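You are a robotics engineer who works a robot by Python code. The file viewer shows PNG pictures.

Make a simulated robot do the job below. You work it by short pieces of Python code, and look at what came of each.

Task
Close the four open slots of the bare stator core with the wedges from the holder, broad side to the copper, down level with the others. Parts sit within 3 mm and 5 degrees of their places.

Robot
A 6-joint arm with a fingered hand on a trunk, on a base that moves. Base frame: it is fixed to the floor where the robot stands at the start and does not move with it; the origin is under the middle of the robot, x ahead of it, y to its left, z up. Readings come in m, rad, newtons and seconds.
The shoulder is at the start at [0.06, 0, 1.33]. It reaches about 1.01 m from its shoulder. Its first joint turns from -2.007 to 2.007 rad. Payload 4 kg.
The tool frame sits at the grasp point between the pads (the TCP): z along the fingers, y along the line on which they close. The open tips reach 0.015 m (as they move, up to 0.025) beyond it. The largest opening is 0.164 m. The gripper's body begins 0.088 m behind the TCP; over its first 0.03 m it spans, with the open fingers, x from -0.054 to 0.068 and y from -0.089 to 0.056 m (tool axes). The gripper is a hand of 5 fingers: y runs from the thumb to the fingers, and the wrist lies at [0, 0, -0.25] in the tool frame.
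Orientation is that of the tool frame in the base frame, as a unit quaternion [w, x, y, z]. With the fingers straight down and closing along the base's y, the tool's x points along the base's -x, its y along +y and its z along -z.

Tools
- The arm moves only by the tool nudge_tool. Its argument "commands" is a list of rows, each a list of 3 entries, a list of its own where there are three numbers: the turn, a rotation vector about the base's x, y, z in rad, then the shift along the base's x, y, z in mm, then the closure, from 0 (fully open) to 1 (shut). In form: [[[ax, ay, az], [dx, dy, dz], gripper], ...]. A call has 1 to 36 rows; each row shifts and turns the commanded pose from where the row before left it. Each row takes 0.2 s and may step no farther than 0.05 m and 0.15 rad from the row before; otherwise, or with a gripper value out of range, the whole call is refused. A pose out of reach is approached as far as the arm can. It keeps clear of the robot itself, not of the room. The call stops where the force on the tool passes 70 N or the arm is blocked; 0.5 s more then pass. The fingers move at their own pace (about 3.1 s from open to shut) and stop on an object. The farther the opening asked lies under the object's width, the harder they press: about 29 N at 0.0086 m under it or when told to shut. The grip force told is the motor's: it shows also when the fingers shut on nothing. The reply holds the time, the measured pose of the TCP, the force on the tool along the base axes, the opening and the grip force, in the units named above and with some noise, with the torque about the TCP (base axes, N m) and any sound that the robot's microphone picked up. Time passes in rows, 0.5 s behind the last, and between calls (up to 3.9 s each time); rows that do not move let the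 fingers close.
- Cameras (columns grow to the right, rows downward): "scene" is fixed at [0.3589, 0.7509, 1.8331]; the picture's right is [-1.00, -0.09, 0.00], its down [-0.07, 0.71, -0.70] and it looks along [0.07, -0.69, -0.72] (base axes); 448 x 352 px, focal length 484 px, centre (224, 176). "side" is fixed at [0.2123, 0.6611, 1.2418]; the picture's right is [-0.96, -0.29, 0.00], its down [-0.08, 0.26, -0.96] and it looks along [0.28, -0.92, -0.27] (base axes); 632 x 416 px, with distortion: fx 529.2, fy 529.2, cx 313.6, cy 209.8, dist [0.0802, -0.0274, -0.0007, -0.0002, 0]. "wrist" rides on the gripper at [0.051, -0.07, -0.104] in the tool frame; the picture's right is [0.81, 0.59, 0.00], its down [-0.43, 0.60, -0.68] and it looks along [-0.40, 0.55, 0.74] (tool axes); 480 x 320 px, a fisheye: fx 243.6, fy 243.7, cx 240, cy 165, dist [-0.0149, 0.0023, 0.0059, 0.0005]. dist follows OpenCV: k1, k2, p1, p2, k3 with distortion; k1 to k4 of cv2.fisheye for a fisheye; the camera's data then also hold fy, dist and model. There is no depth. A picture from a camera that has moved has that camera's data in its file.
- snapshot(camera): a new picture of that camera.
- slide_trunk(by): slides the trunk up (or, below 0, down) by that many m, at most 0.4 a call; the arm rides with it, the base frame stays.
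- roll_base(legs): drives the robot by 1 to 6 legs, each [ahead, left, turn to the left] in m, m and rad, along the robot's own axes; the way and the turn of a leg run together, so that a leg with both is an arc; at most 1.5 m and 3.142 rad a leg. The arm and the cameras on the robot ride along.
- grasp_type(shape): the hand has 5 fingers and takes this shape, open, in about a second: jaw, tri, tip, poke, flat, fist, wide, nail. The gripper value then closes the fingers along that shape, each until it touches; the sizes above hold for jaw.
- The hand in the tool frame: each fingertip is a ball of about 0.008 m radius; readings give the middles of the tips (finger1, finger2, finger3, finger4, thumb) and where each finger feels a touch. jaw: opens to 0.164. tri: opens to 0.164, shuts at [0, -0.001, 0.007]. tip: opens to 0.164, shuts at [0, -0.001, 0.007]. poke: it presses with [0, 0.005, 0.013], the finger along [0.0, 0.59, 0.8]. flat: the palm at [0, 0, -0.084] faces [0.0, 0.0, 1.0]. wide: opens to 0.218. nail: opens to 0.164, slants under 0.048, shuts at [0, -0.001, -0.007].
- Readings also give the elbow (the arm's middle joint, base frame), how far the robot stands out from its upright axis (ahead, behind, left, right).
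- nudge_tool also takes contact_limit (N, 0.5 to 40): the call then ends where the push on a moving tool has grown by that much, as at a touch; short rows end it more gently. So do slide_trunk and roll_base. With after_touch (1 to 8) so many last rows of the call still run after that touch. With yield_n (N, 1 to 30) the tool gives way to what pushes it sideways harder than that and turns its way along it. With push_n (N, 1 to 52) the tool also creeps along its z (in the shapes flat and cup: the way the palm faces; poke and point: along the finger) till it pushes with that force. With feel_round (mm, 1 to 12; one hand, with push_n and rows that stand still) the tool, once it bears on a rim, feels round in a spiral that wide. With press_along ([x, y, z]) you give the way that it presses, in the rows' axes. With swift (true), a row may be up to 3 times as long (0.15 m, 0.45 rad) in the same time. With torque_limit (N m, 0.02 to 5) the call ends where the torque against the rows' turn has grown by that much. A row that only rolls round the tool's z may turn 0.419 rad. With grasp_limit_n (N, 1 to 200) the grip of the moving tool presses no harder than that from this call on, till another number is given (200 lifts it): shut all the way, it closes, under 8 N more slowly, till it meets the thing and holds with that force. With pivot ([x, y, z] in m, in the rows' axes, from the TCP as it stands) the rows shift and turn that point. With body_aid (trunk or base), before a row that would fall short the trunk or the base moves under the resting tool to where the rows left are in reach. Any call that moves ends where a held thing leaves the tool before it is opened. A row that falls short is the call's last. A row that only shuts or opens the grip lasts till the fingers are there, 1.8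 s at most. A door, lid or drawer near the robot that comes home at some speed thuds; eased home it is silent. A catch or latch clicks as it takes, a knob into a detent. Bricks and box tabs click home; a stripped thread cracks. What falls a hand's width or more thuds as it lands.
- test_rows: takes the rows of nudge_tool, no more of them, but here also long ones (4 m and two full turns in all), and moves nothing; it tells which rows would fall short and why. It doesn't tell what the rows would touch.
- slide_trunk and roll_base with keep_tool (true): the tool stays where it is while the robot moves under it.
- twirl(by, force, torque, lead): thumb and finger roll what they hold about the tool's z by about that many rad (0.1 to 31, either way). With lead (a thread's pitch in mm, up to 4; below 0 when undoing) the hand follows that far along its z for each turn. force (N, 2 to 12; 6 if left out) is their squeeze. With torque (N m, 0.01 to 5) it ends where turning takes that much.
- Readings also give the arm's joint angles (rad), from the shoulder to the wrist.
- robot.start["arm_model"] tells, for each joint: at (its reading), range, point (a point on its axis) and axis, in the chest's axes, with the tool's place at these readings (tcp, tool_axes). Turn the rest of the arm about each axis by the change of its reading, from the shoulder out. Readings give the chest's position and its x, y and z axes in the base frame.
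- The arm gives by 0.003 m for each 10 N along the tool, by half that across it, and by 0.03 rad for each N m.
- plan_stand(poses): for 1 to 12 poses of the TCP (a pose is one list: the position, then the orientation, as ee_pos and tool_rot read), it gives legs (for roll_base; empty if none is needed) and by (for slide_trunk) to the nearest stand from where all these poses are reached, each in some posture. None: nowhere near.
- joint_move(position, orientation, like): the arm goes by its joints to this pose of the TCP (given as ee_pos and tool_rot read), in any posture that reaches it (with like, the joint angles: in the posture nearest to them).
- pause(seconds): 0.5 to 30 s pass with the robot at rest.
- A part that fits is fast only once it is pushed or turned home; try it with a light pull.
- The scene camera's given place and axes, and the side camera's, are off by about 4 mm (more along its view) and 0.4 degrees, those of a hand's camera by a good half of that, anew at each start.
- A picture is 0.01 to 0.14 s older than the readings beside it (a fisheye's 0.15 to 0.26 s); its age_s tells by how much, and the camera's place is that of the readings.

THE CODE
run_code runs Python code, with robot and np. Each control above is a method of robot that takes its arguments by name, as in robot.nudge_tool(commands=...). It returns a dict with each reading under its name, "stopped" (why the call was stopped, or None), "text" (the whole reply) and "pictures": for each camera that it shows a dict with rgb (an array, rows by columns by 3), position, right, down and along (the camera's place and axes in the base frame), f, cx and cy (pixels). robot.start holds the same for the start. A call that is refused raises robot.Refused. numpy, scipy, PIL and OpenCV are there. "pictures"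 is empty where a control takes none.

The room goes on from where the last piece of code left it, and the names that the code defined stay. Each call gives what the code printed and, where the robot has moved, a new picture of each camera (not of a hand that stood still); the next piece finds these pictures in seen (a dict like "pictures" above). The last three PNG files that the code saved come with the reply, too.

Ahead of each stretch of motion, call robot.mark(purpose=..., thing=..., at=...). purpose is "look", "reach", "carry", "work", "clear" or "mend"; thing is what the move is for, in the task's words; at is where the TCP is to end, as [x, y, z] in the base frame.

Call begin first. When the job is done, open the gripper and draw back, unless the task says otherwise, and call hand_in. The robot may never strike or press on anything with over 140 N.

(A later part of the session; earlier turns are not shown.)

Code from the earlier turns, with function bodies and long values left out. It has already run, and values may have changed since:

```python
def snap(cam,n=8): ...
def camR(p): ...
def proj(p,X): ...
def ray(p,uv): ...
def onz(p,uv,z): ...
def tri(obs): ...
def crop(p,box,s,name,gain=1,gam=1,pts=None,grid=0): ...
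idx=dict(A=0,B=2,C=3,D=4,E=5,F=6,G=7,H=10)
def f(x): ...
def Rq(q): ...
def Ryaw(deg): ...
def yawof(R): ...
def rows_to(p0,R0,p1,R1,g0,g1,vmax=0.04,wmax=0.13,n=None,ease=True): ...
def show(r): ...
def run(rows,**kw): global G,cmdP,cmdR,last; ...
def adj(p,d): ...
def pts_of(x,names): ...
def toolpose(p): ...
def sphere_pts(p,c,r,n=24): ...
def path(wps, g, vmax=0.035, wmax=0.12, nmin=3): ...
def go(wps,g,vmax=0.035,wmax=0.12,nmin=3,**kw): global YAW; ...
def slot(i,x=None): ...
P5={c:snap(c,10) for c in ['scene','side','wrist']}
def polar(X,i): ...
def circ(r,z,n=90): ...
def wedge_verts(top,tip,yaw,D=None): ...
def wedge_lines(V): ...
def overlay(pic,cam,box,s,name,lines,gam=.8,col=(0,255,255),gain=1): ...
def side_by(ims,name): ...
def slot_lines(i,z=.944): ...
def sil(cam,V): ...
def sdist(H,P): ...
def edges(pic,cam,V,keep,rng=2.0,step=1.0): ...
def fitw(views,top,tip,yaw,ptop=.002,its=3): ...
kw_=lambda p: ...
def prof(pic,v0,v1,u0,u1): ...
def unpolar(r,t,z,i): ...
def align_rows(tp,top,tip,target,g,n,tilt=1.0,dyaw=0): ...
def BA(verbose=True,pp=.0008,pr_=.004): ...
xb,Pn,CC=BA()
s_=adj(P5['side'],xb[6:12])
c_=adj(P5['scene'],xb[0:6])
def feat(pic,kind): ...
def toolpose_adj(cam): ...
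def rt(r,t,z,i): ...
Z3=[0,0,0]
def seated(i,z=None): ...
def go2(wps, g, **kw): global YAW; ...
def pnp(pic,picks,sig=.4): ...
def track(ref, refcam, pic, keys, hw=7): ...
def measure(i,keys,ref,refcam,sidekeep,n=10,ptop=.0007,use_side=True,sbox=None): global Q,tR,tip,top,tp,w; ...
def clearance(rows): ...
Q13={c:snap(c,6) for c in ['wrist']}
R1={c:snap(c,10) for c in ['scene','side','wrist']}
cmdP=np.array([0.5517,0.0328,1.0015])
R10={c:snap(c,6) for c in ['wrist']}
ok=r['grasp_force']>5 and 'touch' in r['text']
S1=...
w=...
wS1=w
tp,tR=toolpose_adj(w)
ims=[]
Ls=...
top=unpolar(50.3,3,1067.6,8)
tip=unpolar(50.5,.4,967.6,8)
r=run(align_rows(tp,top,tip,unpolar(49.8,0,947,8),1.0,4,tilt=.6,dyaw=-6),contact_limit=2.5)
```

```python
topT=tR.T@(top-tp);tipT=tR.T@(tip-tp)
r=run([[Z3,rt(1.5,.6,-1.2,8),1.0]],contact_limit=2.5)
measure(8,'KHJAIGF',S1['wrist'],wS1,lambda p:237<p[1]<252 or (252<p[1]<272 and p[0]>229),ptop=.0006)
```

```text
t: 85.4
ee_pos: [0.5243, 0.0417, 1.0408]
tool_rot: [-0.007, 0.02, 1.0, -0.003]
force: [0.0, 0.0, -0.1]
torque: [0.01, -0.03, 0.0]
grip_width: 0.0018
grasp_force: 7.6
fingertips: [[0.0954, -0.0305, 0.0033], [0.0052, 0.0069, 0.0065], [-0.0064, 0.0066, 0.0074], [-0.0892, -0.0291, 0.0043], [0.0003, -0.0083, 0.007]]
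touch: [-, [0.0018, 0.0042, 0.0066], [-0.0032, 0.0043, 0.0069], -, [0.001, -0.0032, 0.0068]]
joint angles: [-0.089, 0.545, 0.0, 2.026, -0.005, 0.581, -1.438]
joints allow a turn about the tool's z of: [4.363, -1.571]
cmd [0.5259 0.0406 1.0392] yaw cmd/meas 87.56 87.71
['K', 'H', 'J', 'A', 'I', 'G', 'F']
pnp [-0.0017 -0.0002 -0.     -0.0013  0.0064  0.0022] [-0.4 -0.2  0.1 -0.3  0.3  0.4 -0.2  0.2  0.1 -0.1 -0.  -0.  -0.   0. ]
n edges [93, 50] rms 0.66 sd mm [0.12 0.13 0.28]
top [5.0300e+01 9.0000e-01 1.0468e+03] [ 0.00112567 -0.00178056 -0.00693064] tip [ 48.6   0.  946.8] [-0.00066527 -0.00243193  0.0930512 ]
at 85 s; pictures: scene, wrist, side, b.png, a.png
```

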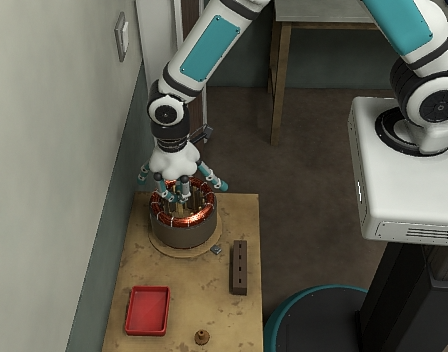

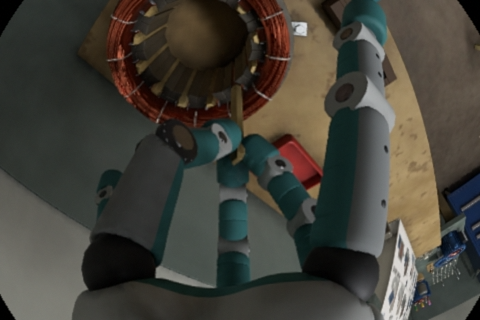

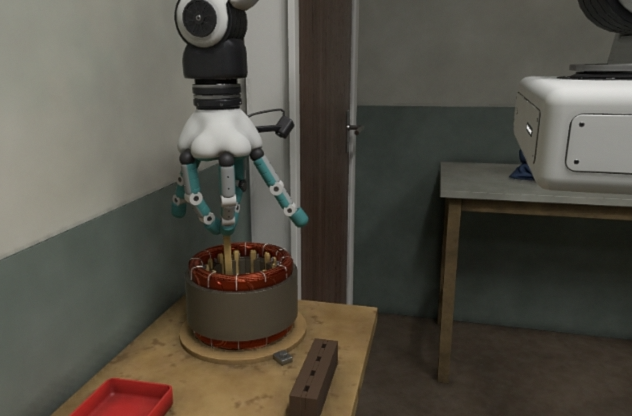

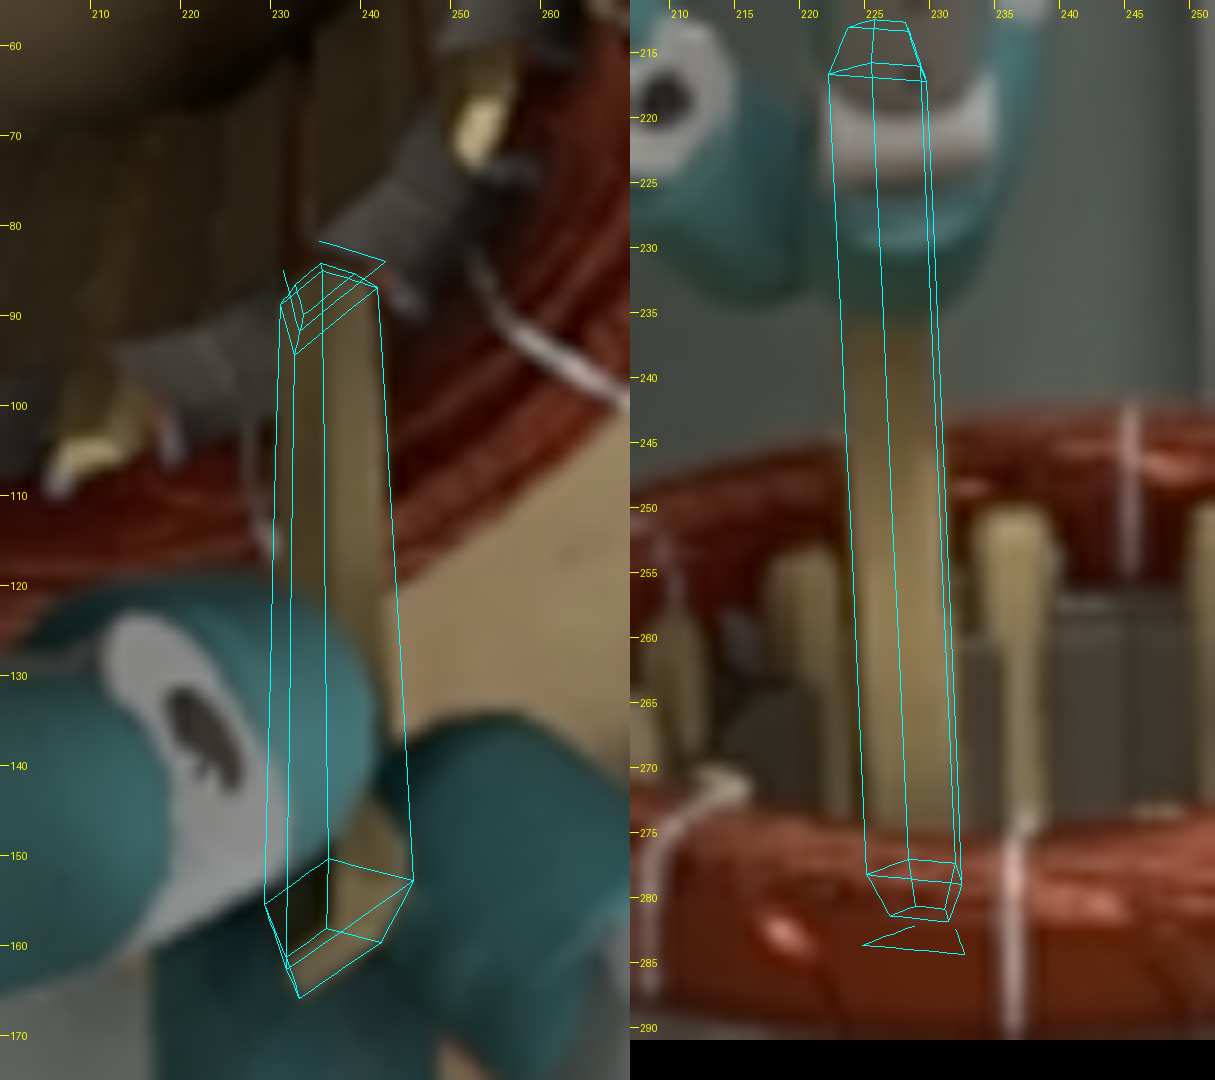

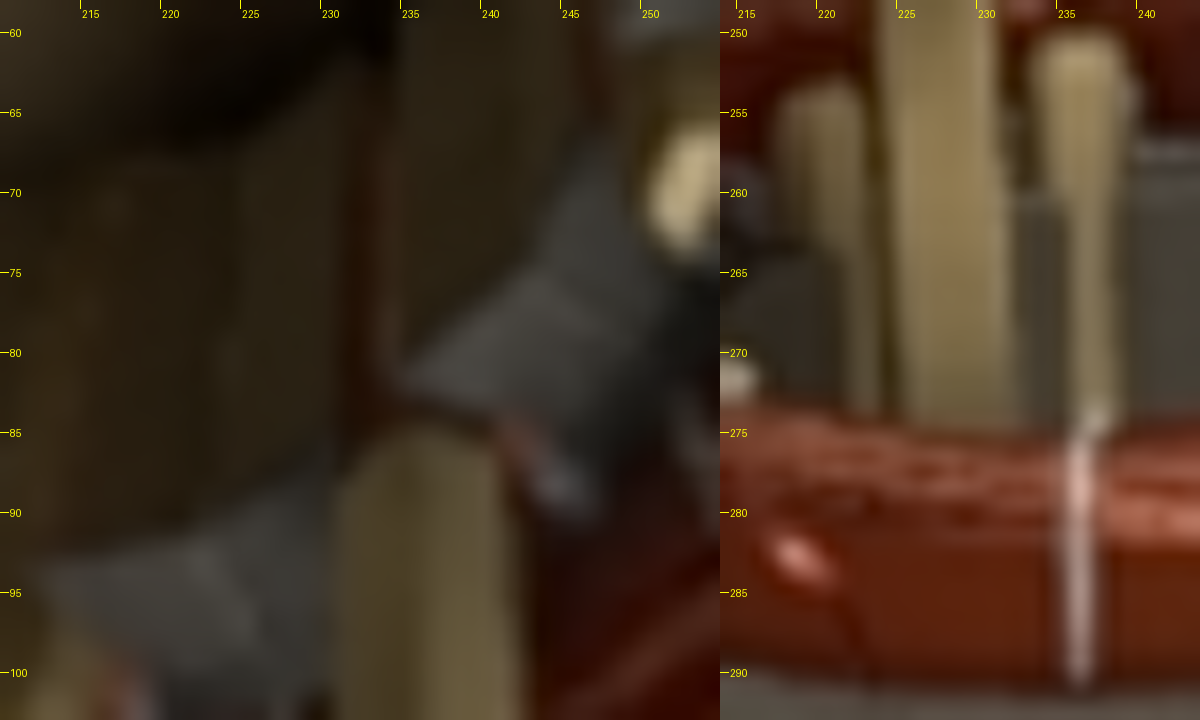

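```python
topT=tR.T@(top-tp);tipT=tR.T@(tip-tp)
robot.mark(purpose="work",thing="last wedge into the open slot",at=[0.526,0.040,0.985])
r=run([[Z3,rt(1.3,0,-.2,8),1.0],[Z3,[0,0,-1],1.0]]+[[Z3,[0,0,-1.8],1.0]]*4,contact_limit=2.5)
measure(8,'KHJAIGF',S1['wrist'],wS1,lambda p:243<p[1]<252 or (252<p[1]<272 and p[0]>229),ptop=.0006)
```

```text
t: 86.9
ee_pos: [0.5246, 0.0427, 1.0385]
tool_rot: [-0.007, 0.019, 1.0, -0.003]
force: [-0.2, -0.1, 1.2]
torque: [0.02, 0.03, 0.0]
grip_width: 0.0014
grasp_force: 8.1
fingertips: [[0.0954, -0.0305, 0.0033], [0.0062, 0.0065, 0.0066], [-0.0064, 0.0066, 0.0074], [-0.0892, -0.0291, 0.0043], [0.0003, -0.0083, 0.007]]
touch: [-, [0.0032, 0.0032, 0.0074], [-0.0021, 0.0039, 0.007], -, [0.0014, -0.0029, 0.0057]]
joint angles: [-0.093, 0.55, 0.0, 2.025, -0.005, 0.579, -1.436]
joints allow a turn about the tool's z of: [4.363, -1.571]
stopped in row 5: the force on the tool changed by as much as was asked; the commanded pose now lies on the row's line, as far along as the tool got
STOPPED stopped in row 5: the force on the tool changed by as much as was asked; the commanded pose now lies on the row's line, as far along as the tool got
cmd [0.5259 0.0419 1.0308] yaw cmd/meas 87.56 87.83
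['K', 'H', 'J', 'A', 'I', 'G', 'F']
pnp [-0.0007 -0.0001  0.0003  0.      0.0032 -0.0002] [-0.3  0.1  0.6 -0.2  0.1  0.4 -0.1 -0.1  0.1 -0.2 -0.2  0.  -0.1  0.1]
n edges [74, 38] rms 0.79 sd mm [0.17 0.23 0.37]
top [5.2900e+01 9.0000e-01 1.0447e+03] [ 0.00161981 -0.00236133 -0.00722471] tip [ 5.200e+01 -2.000e-01  9.447e+02] [-0.00060197 -0.00238795  0.0927506 ]
at 87 s; pictures: scene, wrist, side, b.png, a.png
```

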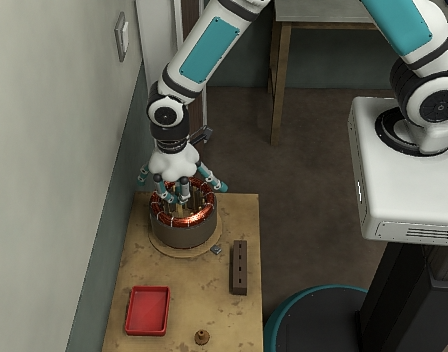

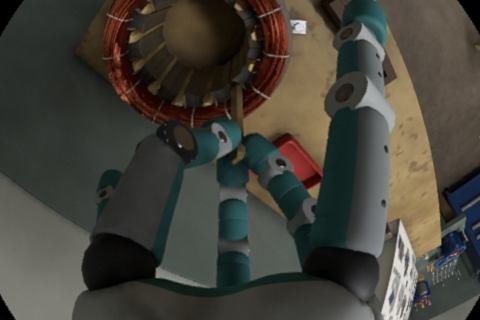

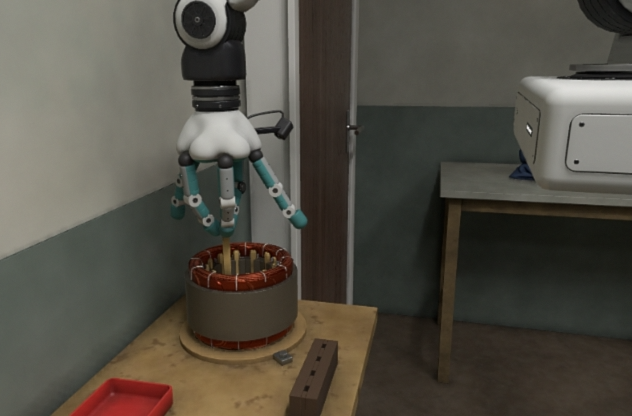

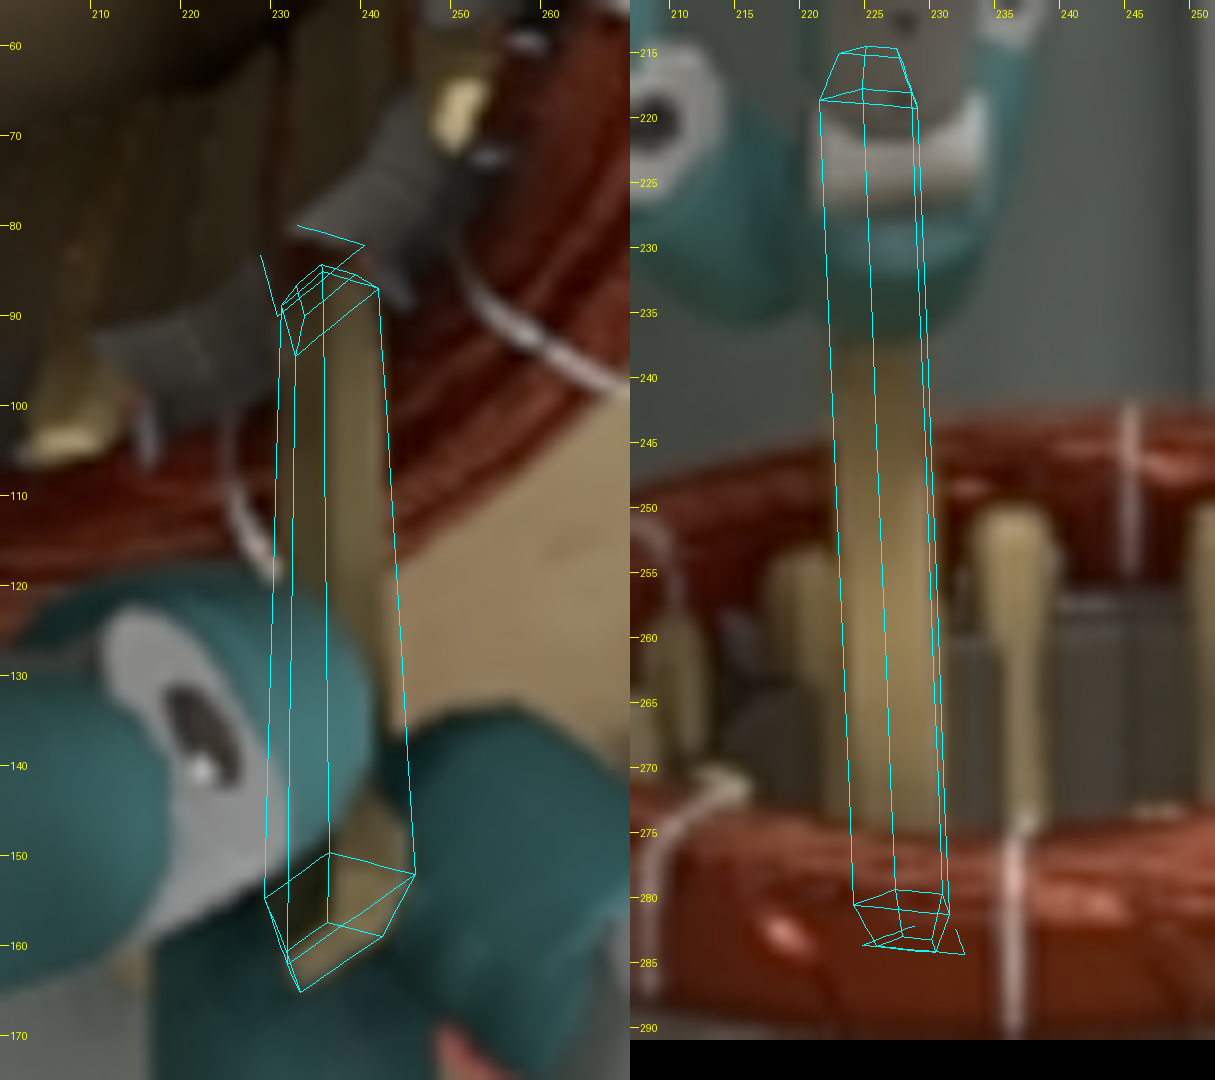

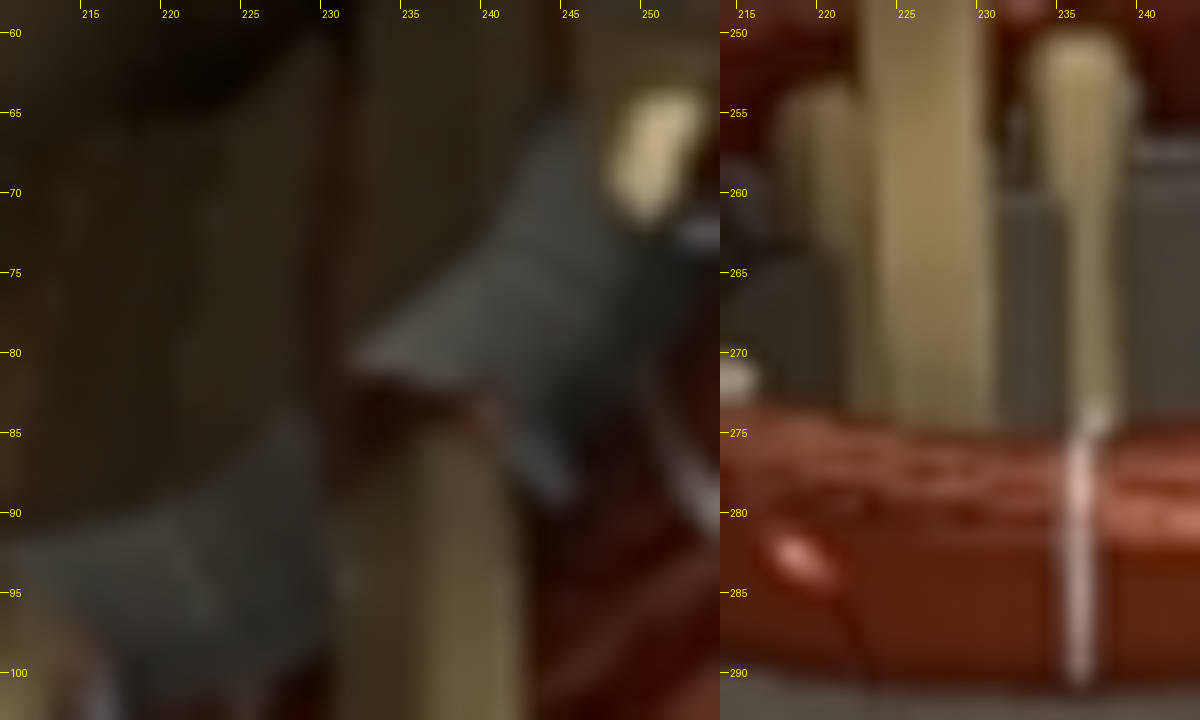

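```python
cmdP[2]=1.0368
topT=tR.T@(top-tp);tipT=tR.T@(tip-tp)
r=run([[Z3,rt(-.8,0,.8,8),1.0],[Z3,rt(-1.2,0,0,8),1.0],[Z3,rt(0,0,-.2,8),1.0]]+[[Z3,[0,0,-1.5],1.0]]*4,contact_limit=2.5)
measure(8,'KHJAIGF',S1['wrist'],wS1,lambda p:243<p[1]<252 or (252<p[1]<272 and p[0]>229),ptop=.0006)
```

```text
t: 88.8
ee_pos: [0.5255, 0.0405, 1.0323]
tool_rot: [-0.007, 0.019, 1.0, -0.003]
force: [-0.4, -0.5, 0.5]
torque: [0.0, 0.02, 0.01]
grip_width: 0.0014
grasp_force: 7.7
fingertips: [[0.0954, -0.0305, 0.0033], [0.0062, 0.0065, 0.0066], [-0.0064, 0.0066, 0.0074], [-0.0892, -0.0291, 0.0043], [0.0003, -0.0083, 0.007]]
touch: [-, [0.0012, 0.0031, 0.007], [-0.0027, 0.004, 0.007], -, [0.0007, -0.0027, 0.0059]]
joint angles: [-0.087, 0.56, 0.0, 2.025, -0.005, 0.567, -1.44]
joints allow a turn about the tool's z of: [4.363, -1.571]
cmd [0.526  0.0399 1.0314] yaw cmd/meas 87.56 87.83
['K', 'H', 'J', 'A', 'I', 'G', 'F']
pnp [-0.0007  0.      0.0008  0.0002  0.0025  0.0002] [ 0.1 -0.3  0.2  0.1  0.3  0.1 -0.2 -0.5 -0.1  0.  -0.4  0.1 -0.1  0.4]
n edges [79, 36] rms 0.76 sd mm [0.2  0.19 0.37]
top [  50.6    1.6 1039.8] [ 0.00158581 -0.00247325 -0.00726018] tip [ 4.990e+01 -4.000e-01  9.399e+02] [-0.00169297 -0.00227999  0.09268587]
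at 89 s; pictures: scene, wrist, side, b.png, a.png
```

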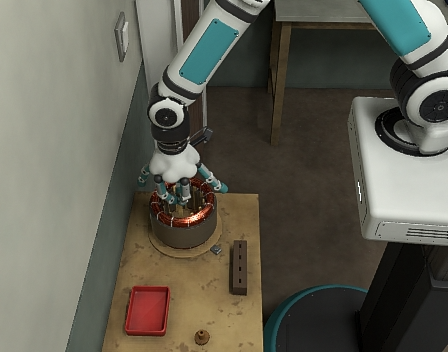

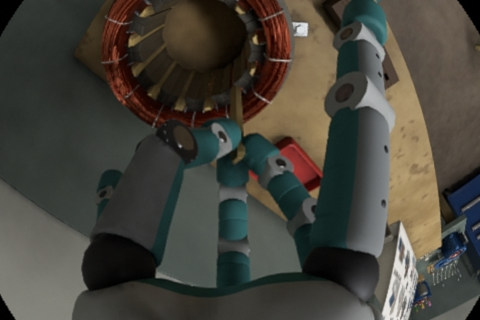

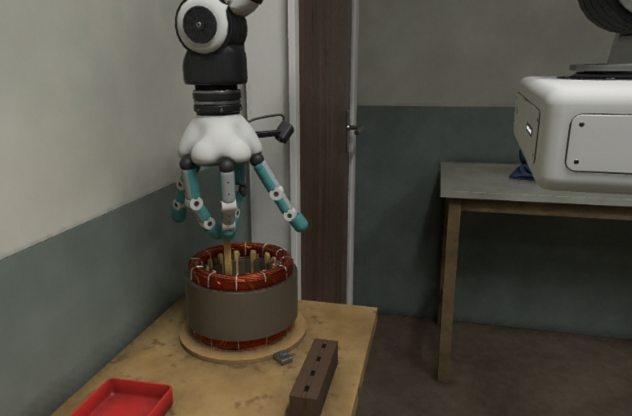

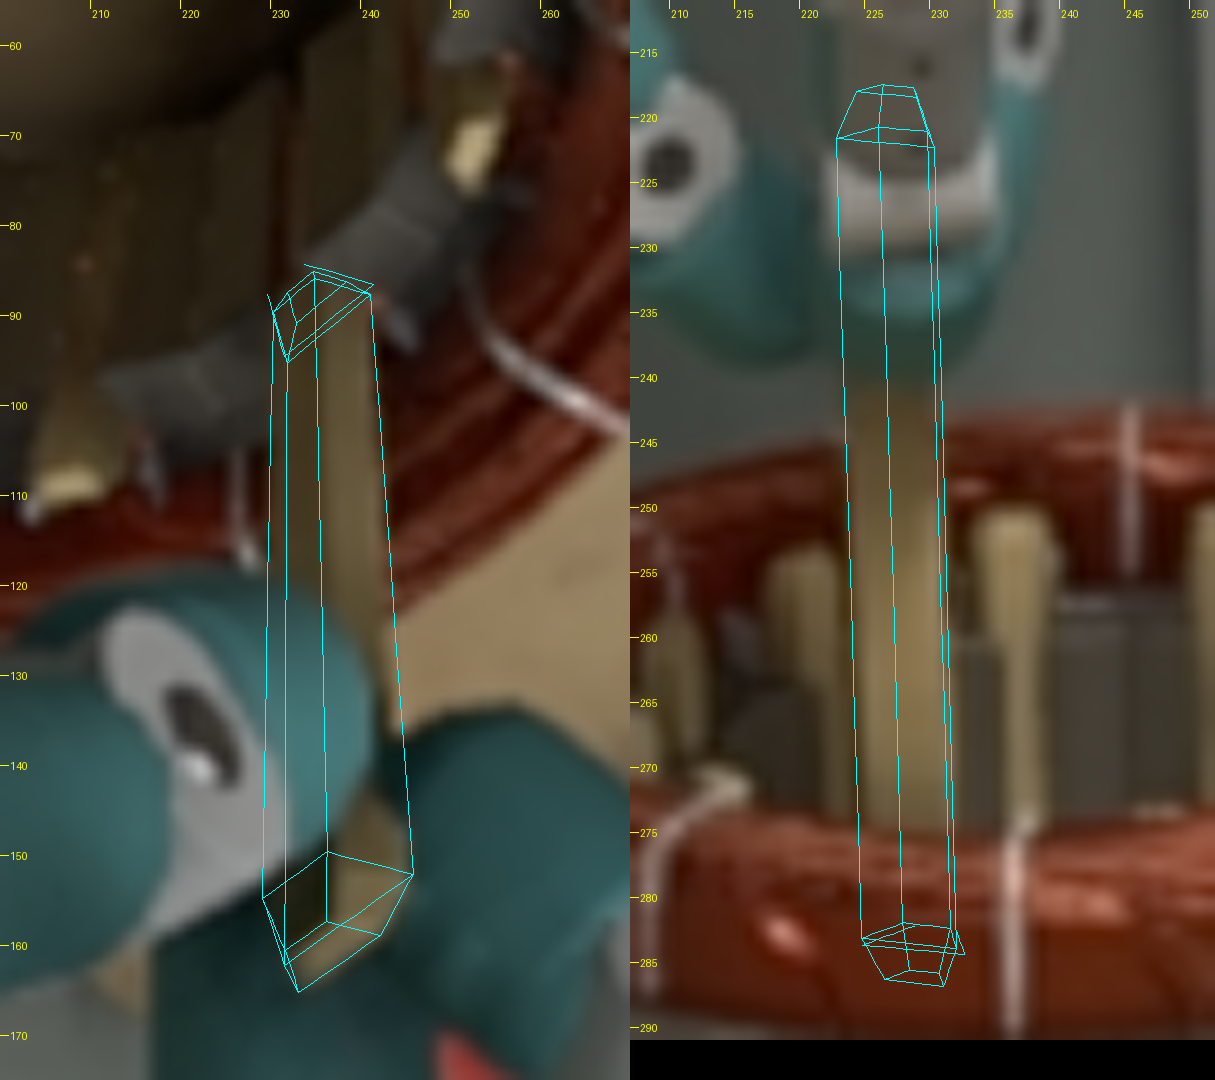

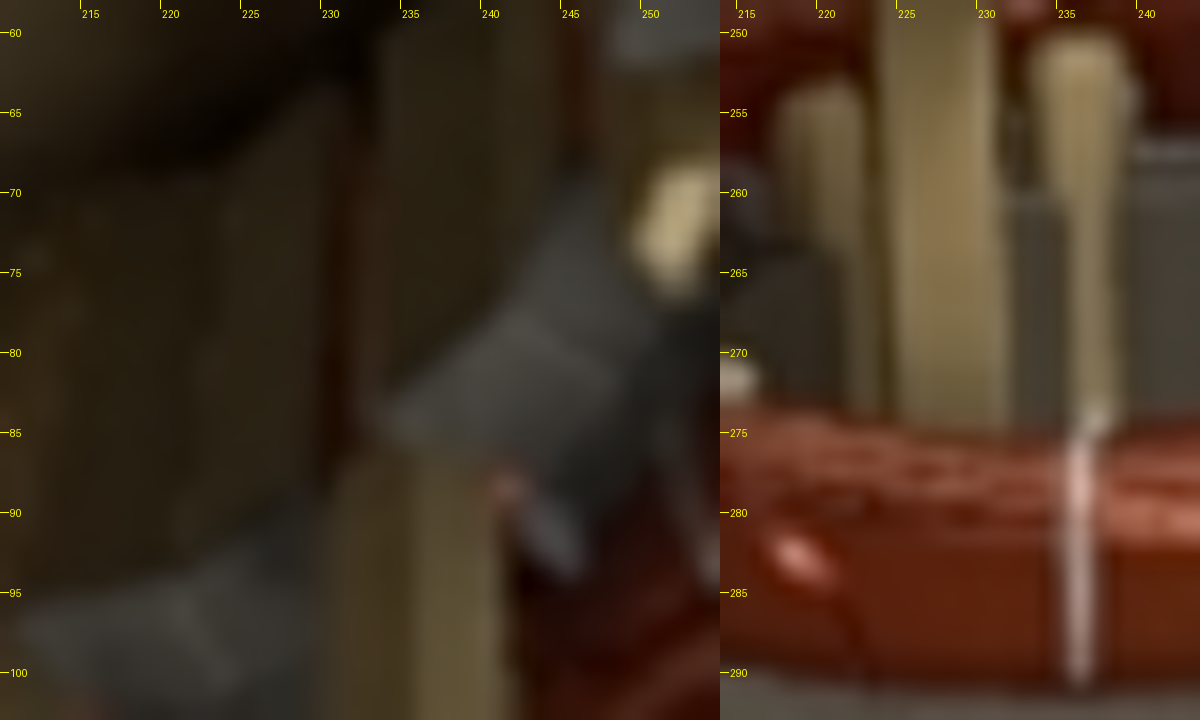

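```python
r=run([[Z3,rt(-.15,-.3,-3,8),1.0]]*4+[[Z3,rt(-.02,-.02,-4.3,8),1.0]]*8,contact_limit=7)
if not r['stopped']:
    robot.mark(purpose="clear",thing="last wedge in the slot",at=cmdP.tolist())
    r=run([[Z3,Z3,.93]]*2)
S5={c:snap(c,6) for c in ['side','wrist']}
w=adj(S5['wrist'],xb[12:18])
side_by([overlay(S5['wrist'],w,(190,62,290,187),7,None,sum([seated(i)[:6] for i in (9,8,7)],[]),gam=.6),crop(S5['side'],(192,210,262,290),10,None,gam=.8,grid=5)],'a.png')
```

```text
t: 91.5
ee_pos: [0.5257, 0.0404, 0.9873]
tool_rot: [-0.007, 0.02, 1.0, -0.003]
force: [-0.2, -1.1, 0.2]
torque: [-0.01, 0.05, 0.02]
grip_width: 0.0009
grasp_force: 8.0
fingertips: [[0.0954, -0.0305, 0.0033], [0.0052, 0.007, 0.007], [-0.0072, 0.0061, 0.0066], [-0.0892, -0.0291, 0.0043], [-0.0007, -0.0091, 0.0074]]
touch: [-, [0.0019, 0.0042, 0.0072], -, -, [0.0006, -0.0027, 0.0064]]
joint angles: [-0.087, 0.674, 0.0, 1.997, -0.007, 0.485, -1.438]
joints allow a turn about the tool's z of: [4.363, -1.571]
cmd [0.5274 0.0392 0.985 ] yaw cmd/meas 87.56 87.71
t: 93.2
ee_pos: [0.5256, 0.0415, 0.9847]
tool_rot: [-0.007, 0.018, 1.0, -0.002]
force: [-0.3, 0.1, 0.4]
mean force: [0.0, -0.18, 0.02]
torque: [0.0, 0.01, -0.01]
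grip_width: 0.0118
grasp_force: 0.1
fingertips: [[0.1097, -0.0348, -0.0077], [0.0079, 0.0108, 0.0071], [-0.0087, 0.01, 0.0069], [-0.1098, -0.0364, -0.008], [-0.0003, -0.0141, 0.0061]]
joint angles: [-0.086, 0.675, 0.0, 1.997, -0.005, 0.482, -1.44]
joints allow a turn about the tool's z of: [4.363, -1.571]
cmd [0.5274 0.0392 0.985 ] yaw cmd/meas 87.56 87.94
at 93 s; pictures: scene, wrist, side, a.png
```

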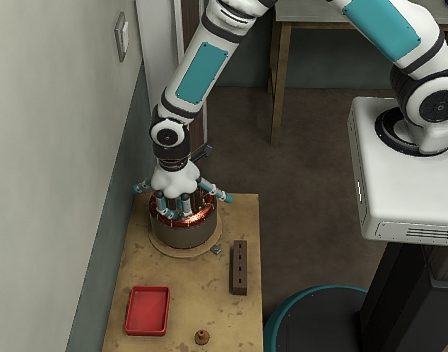

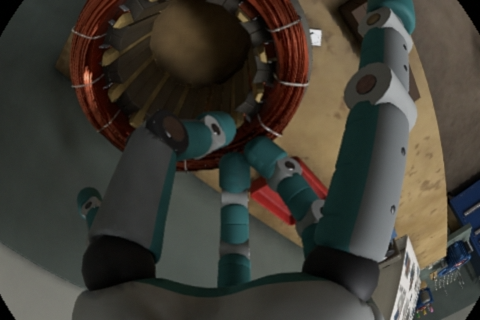

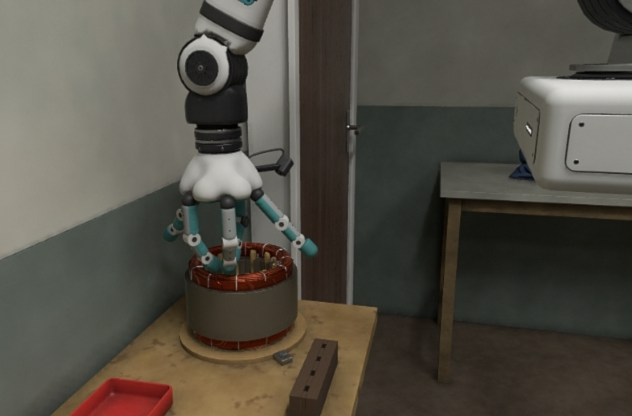

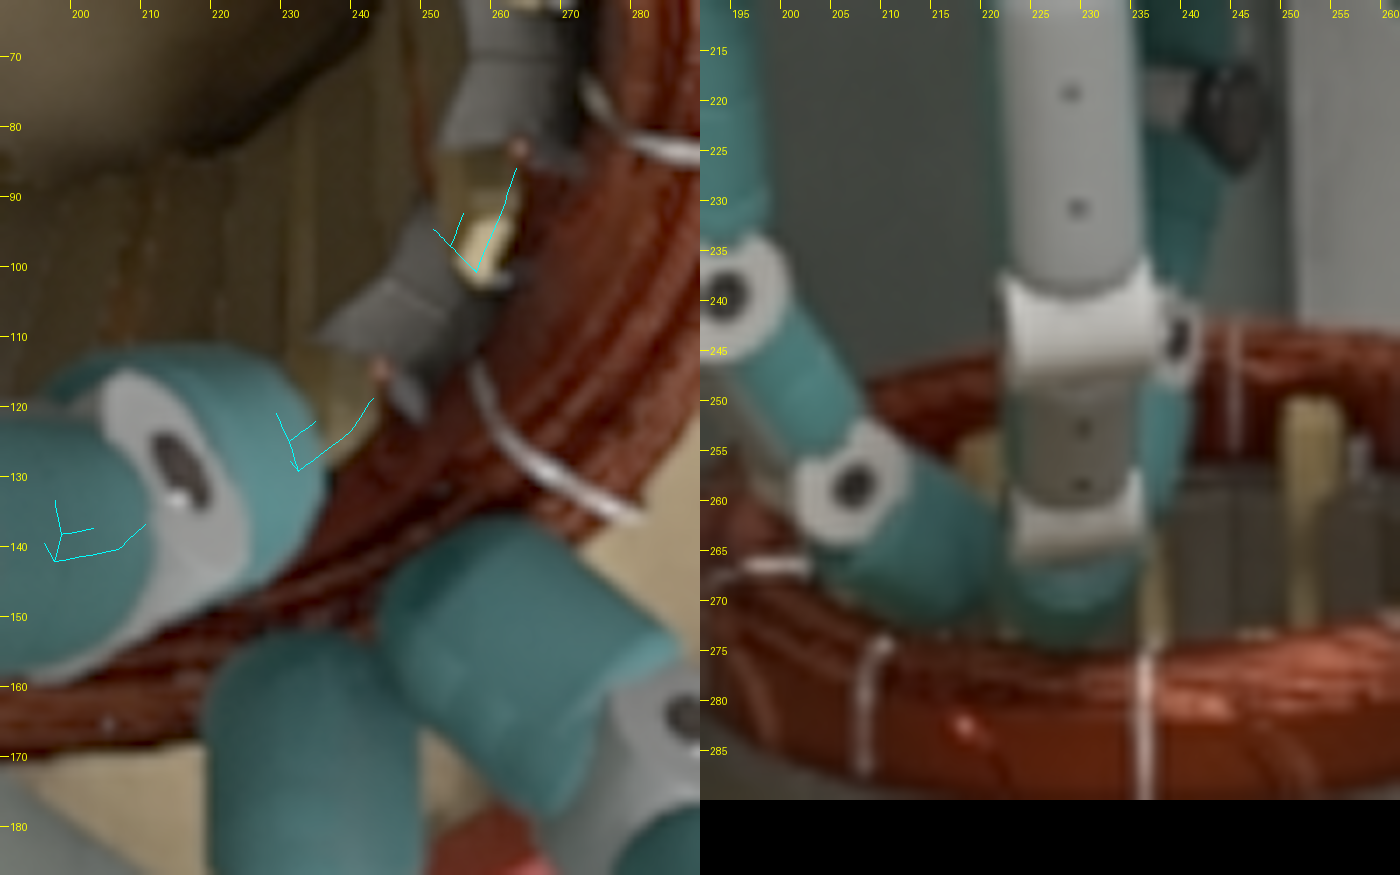

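```python
end=np.array([0.46,-0.07,1.11])
robot.mark(purpose="clear",thing="stator",at=end.tolist())
p=cmdP.copy();YAW=87.56
r=go2([(p+[0,0,.035],87.56),(np.array([.505,.005,1.075]),87.56),(end,87.56)],lambda s:.93 if s<.15 else 0.0,vmax=.02,nmin=16)
F={c:snap(c,12) for c in ['scene','side','wrist']}
w=adj(F['wrist'],xb[12:18])
idx.update(L=8);PW={k:np.r_[slot(idx[k])[0],xb[22]] for k in idx}
print({k:proj(w,PW[k]).round(1) for k in idx})
u=proj(w,np.r_[xb[18:20],.95])[0].astype(int);box=(u[0]-60,u[1]-55,u[0]+60,u[1]+50)
crop(F['wrist'],box,10,'a.png',gam=.7,grid=10,pts=proj(w,list(PW.values())))
overlay(F['side'],s_,(185,238,295,295),12,'b.png',sum([seated(i)[:6] for i in range(12)],[]))
crop(F['scene'],(145,170,225,235),14,'c.png',gam=.75,grid=10,pts=proj(c_,list(PW.values())))
```

```text
t: 96.8
ee_pos: [0.4586, -0.0688, 1.1115]
tool_rot: [-0.002, 0.02, 1.0, -0.001]
force: [-0.2, -0.8, -0.4]
torque: [0.02, 0.0, 0.0]
grip_width: 0.1639
grasp_force: 0.0
fingertips: [[0.1085, -0.0354, -0.007], [0.0534, 0.073, 0.0062], [-0.0535, 0.0732, 0.0073], [-0.1115, -0.0357, -0.0094], [0.0005, -0.0899, 0.007]]
joint angles: [0.173, 0.26, 0.0, 2.232, -0.002, 0.653, -1.703]
joints allow a turn about the tool's z of: [4.712, -1.222]
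cmd [ 0.46 -0.07  1.11] yaw cmd/meas 87.56 87.71
{'A': array([[186.4, 138.9]]), 'B': array([[194.1, 107.4]]), 'C': array([[212.3,  98.4]]), 'D': array([[234.2,  99.3]]), 'E': array([[252.2, 109.7]]), 'F': array([[260.8, 125.6]]), 'G': array([[258.7, 141.9]]), 'H': array([[213. , 159.9]]), 'I': array([[185. , 122.6]]), 'J': array([[196.8, 152.2]]), 'K': array([[231.2, 160.6]]), 'L': array([[247.7, 154.3]])}
at 97 s; pictures: scene, wrist, side, a.png, b.png, c.png
```

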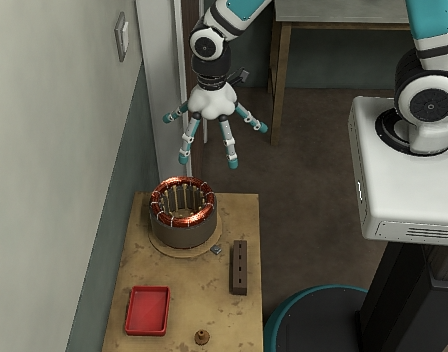

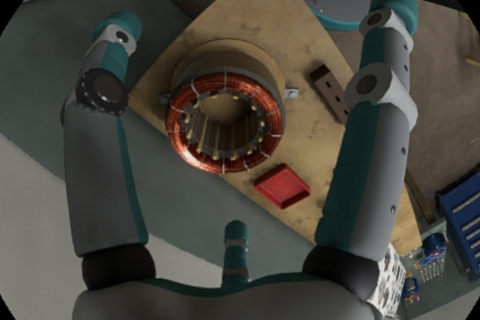

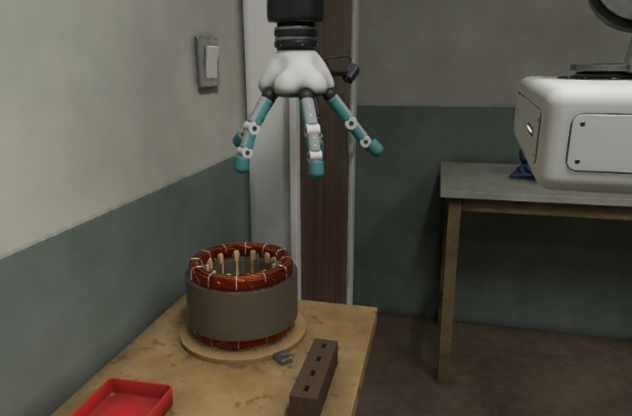

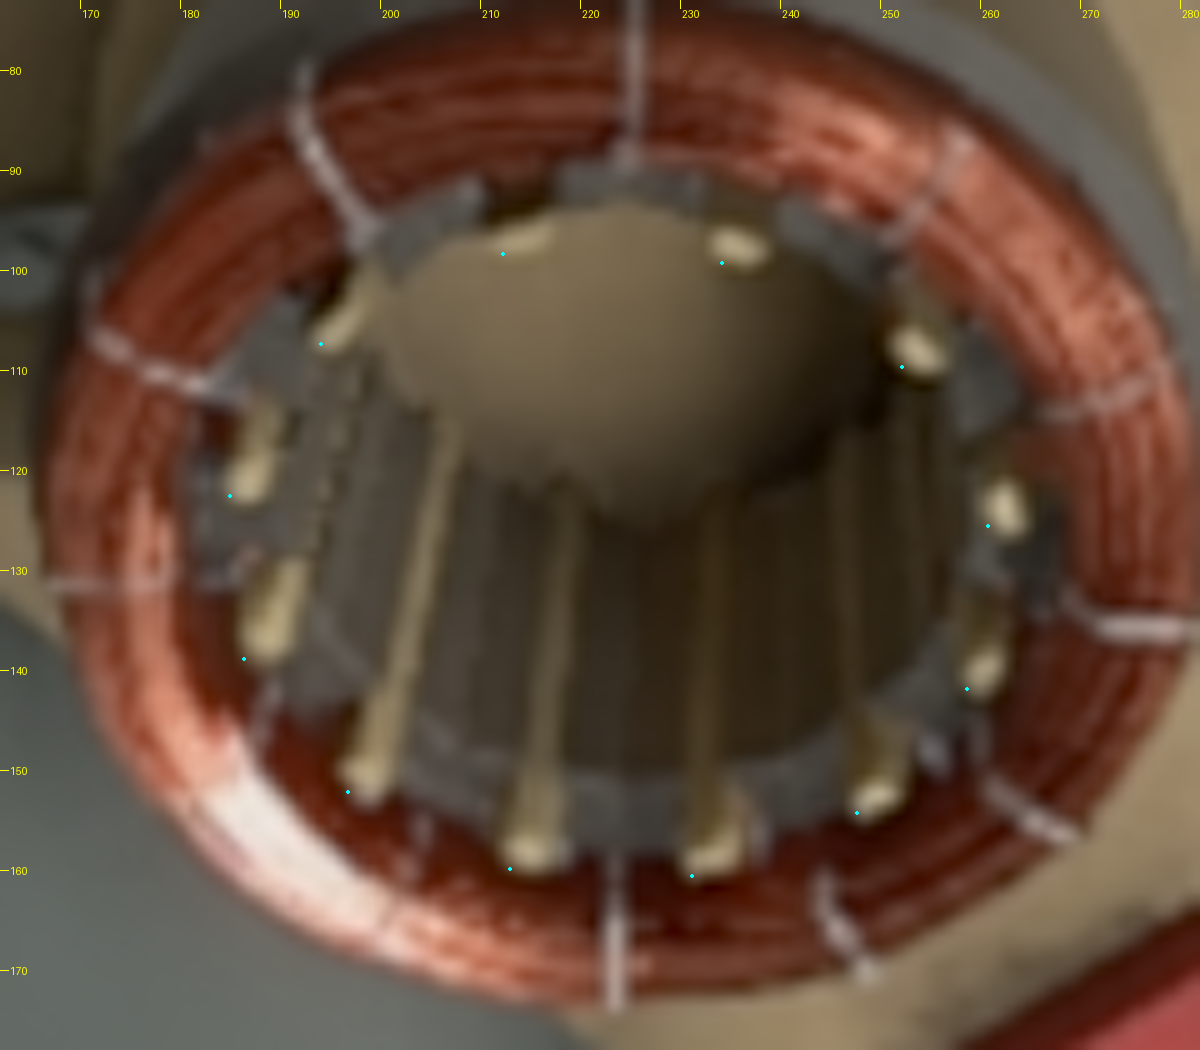

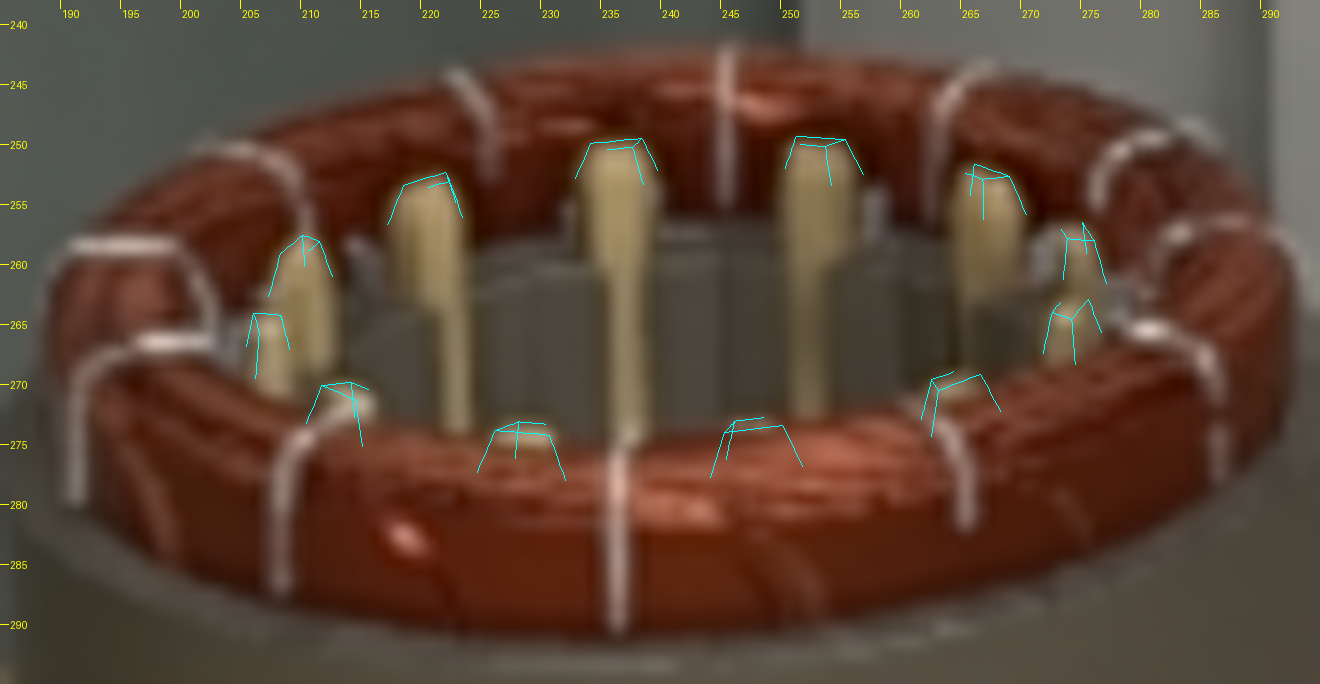

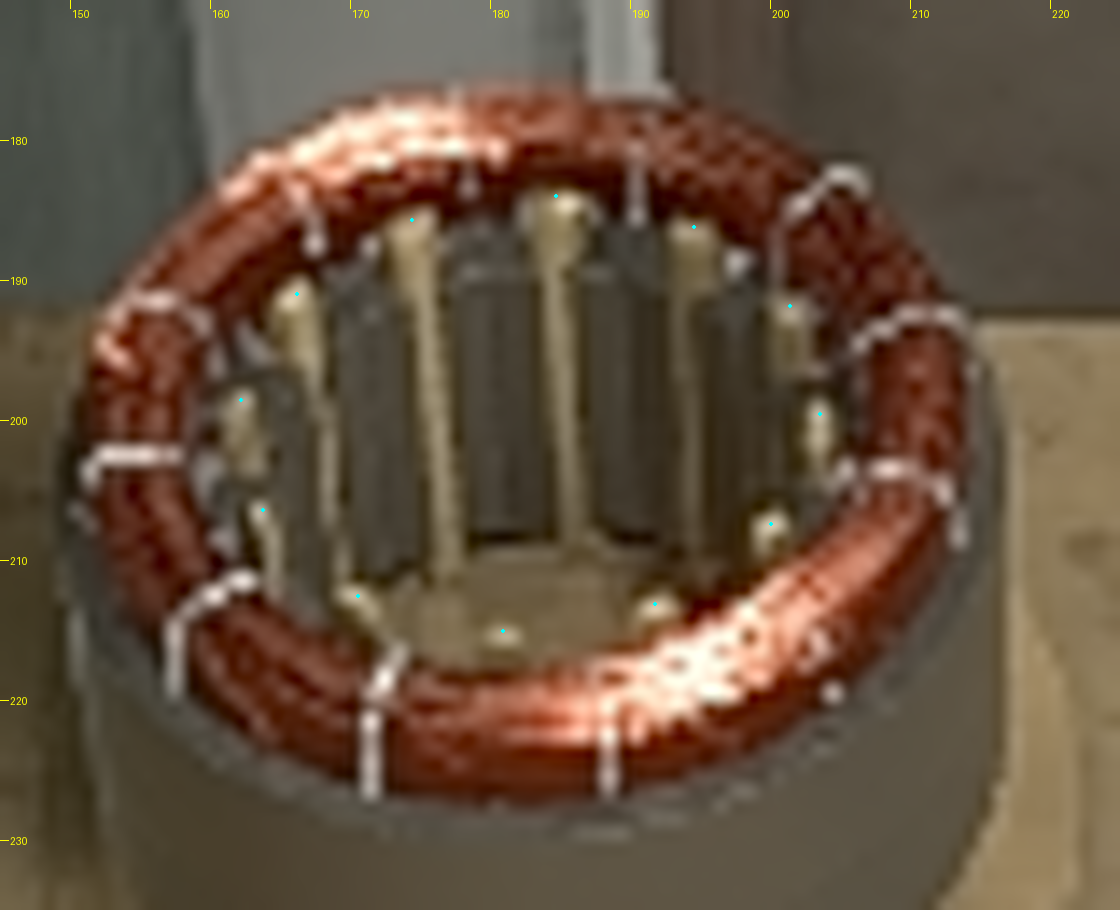

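Request:
hand_in()

```text
Handed in.
```

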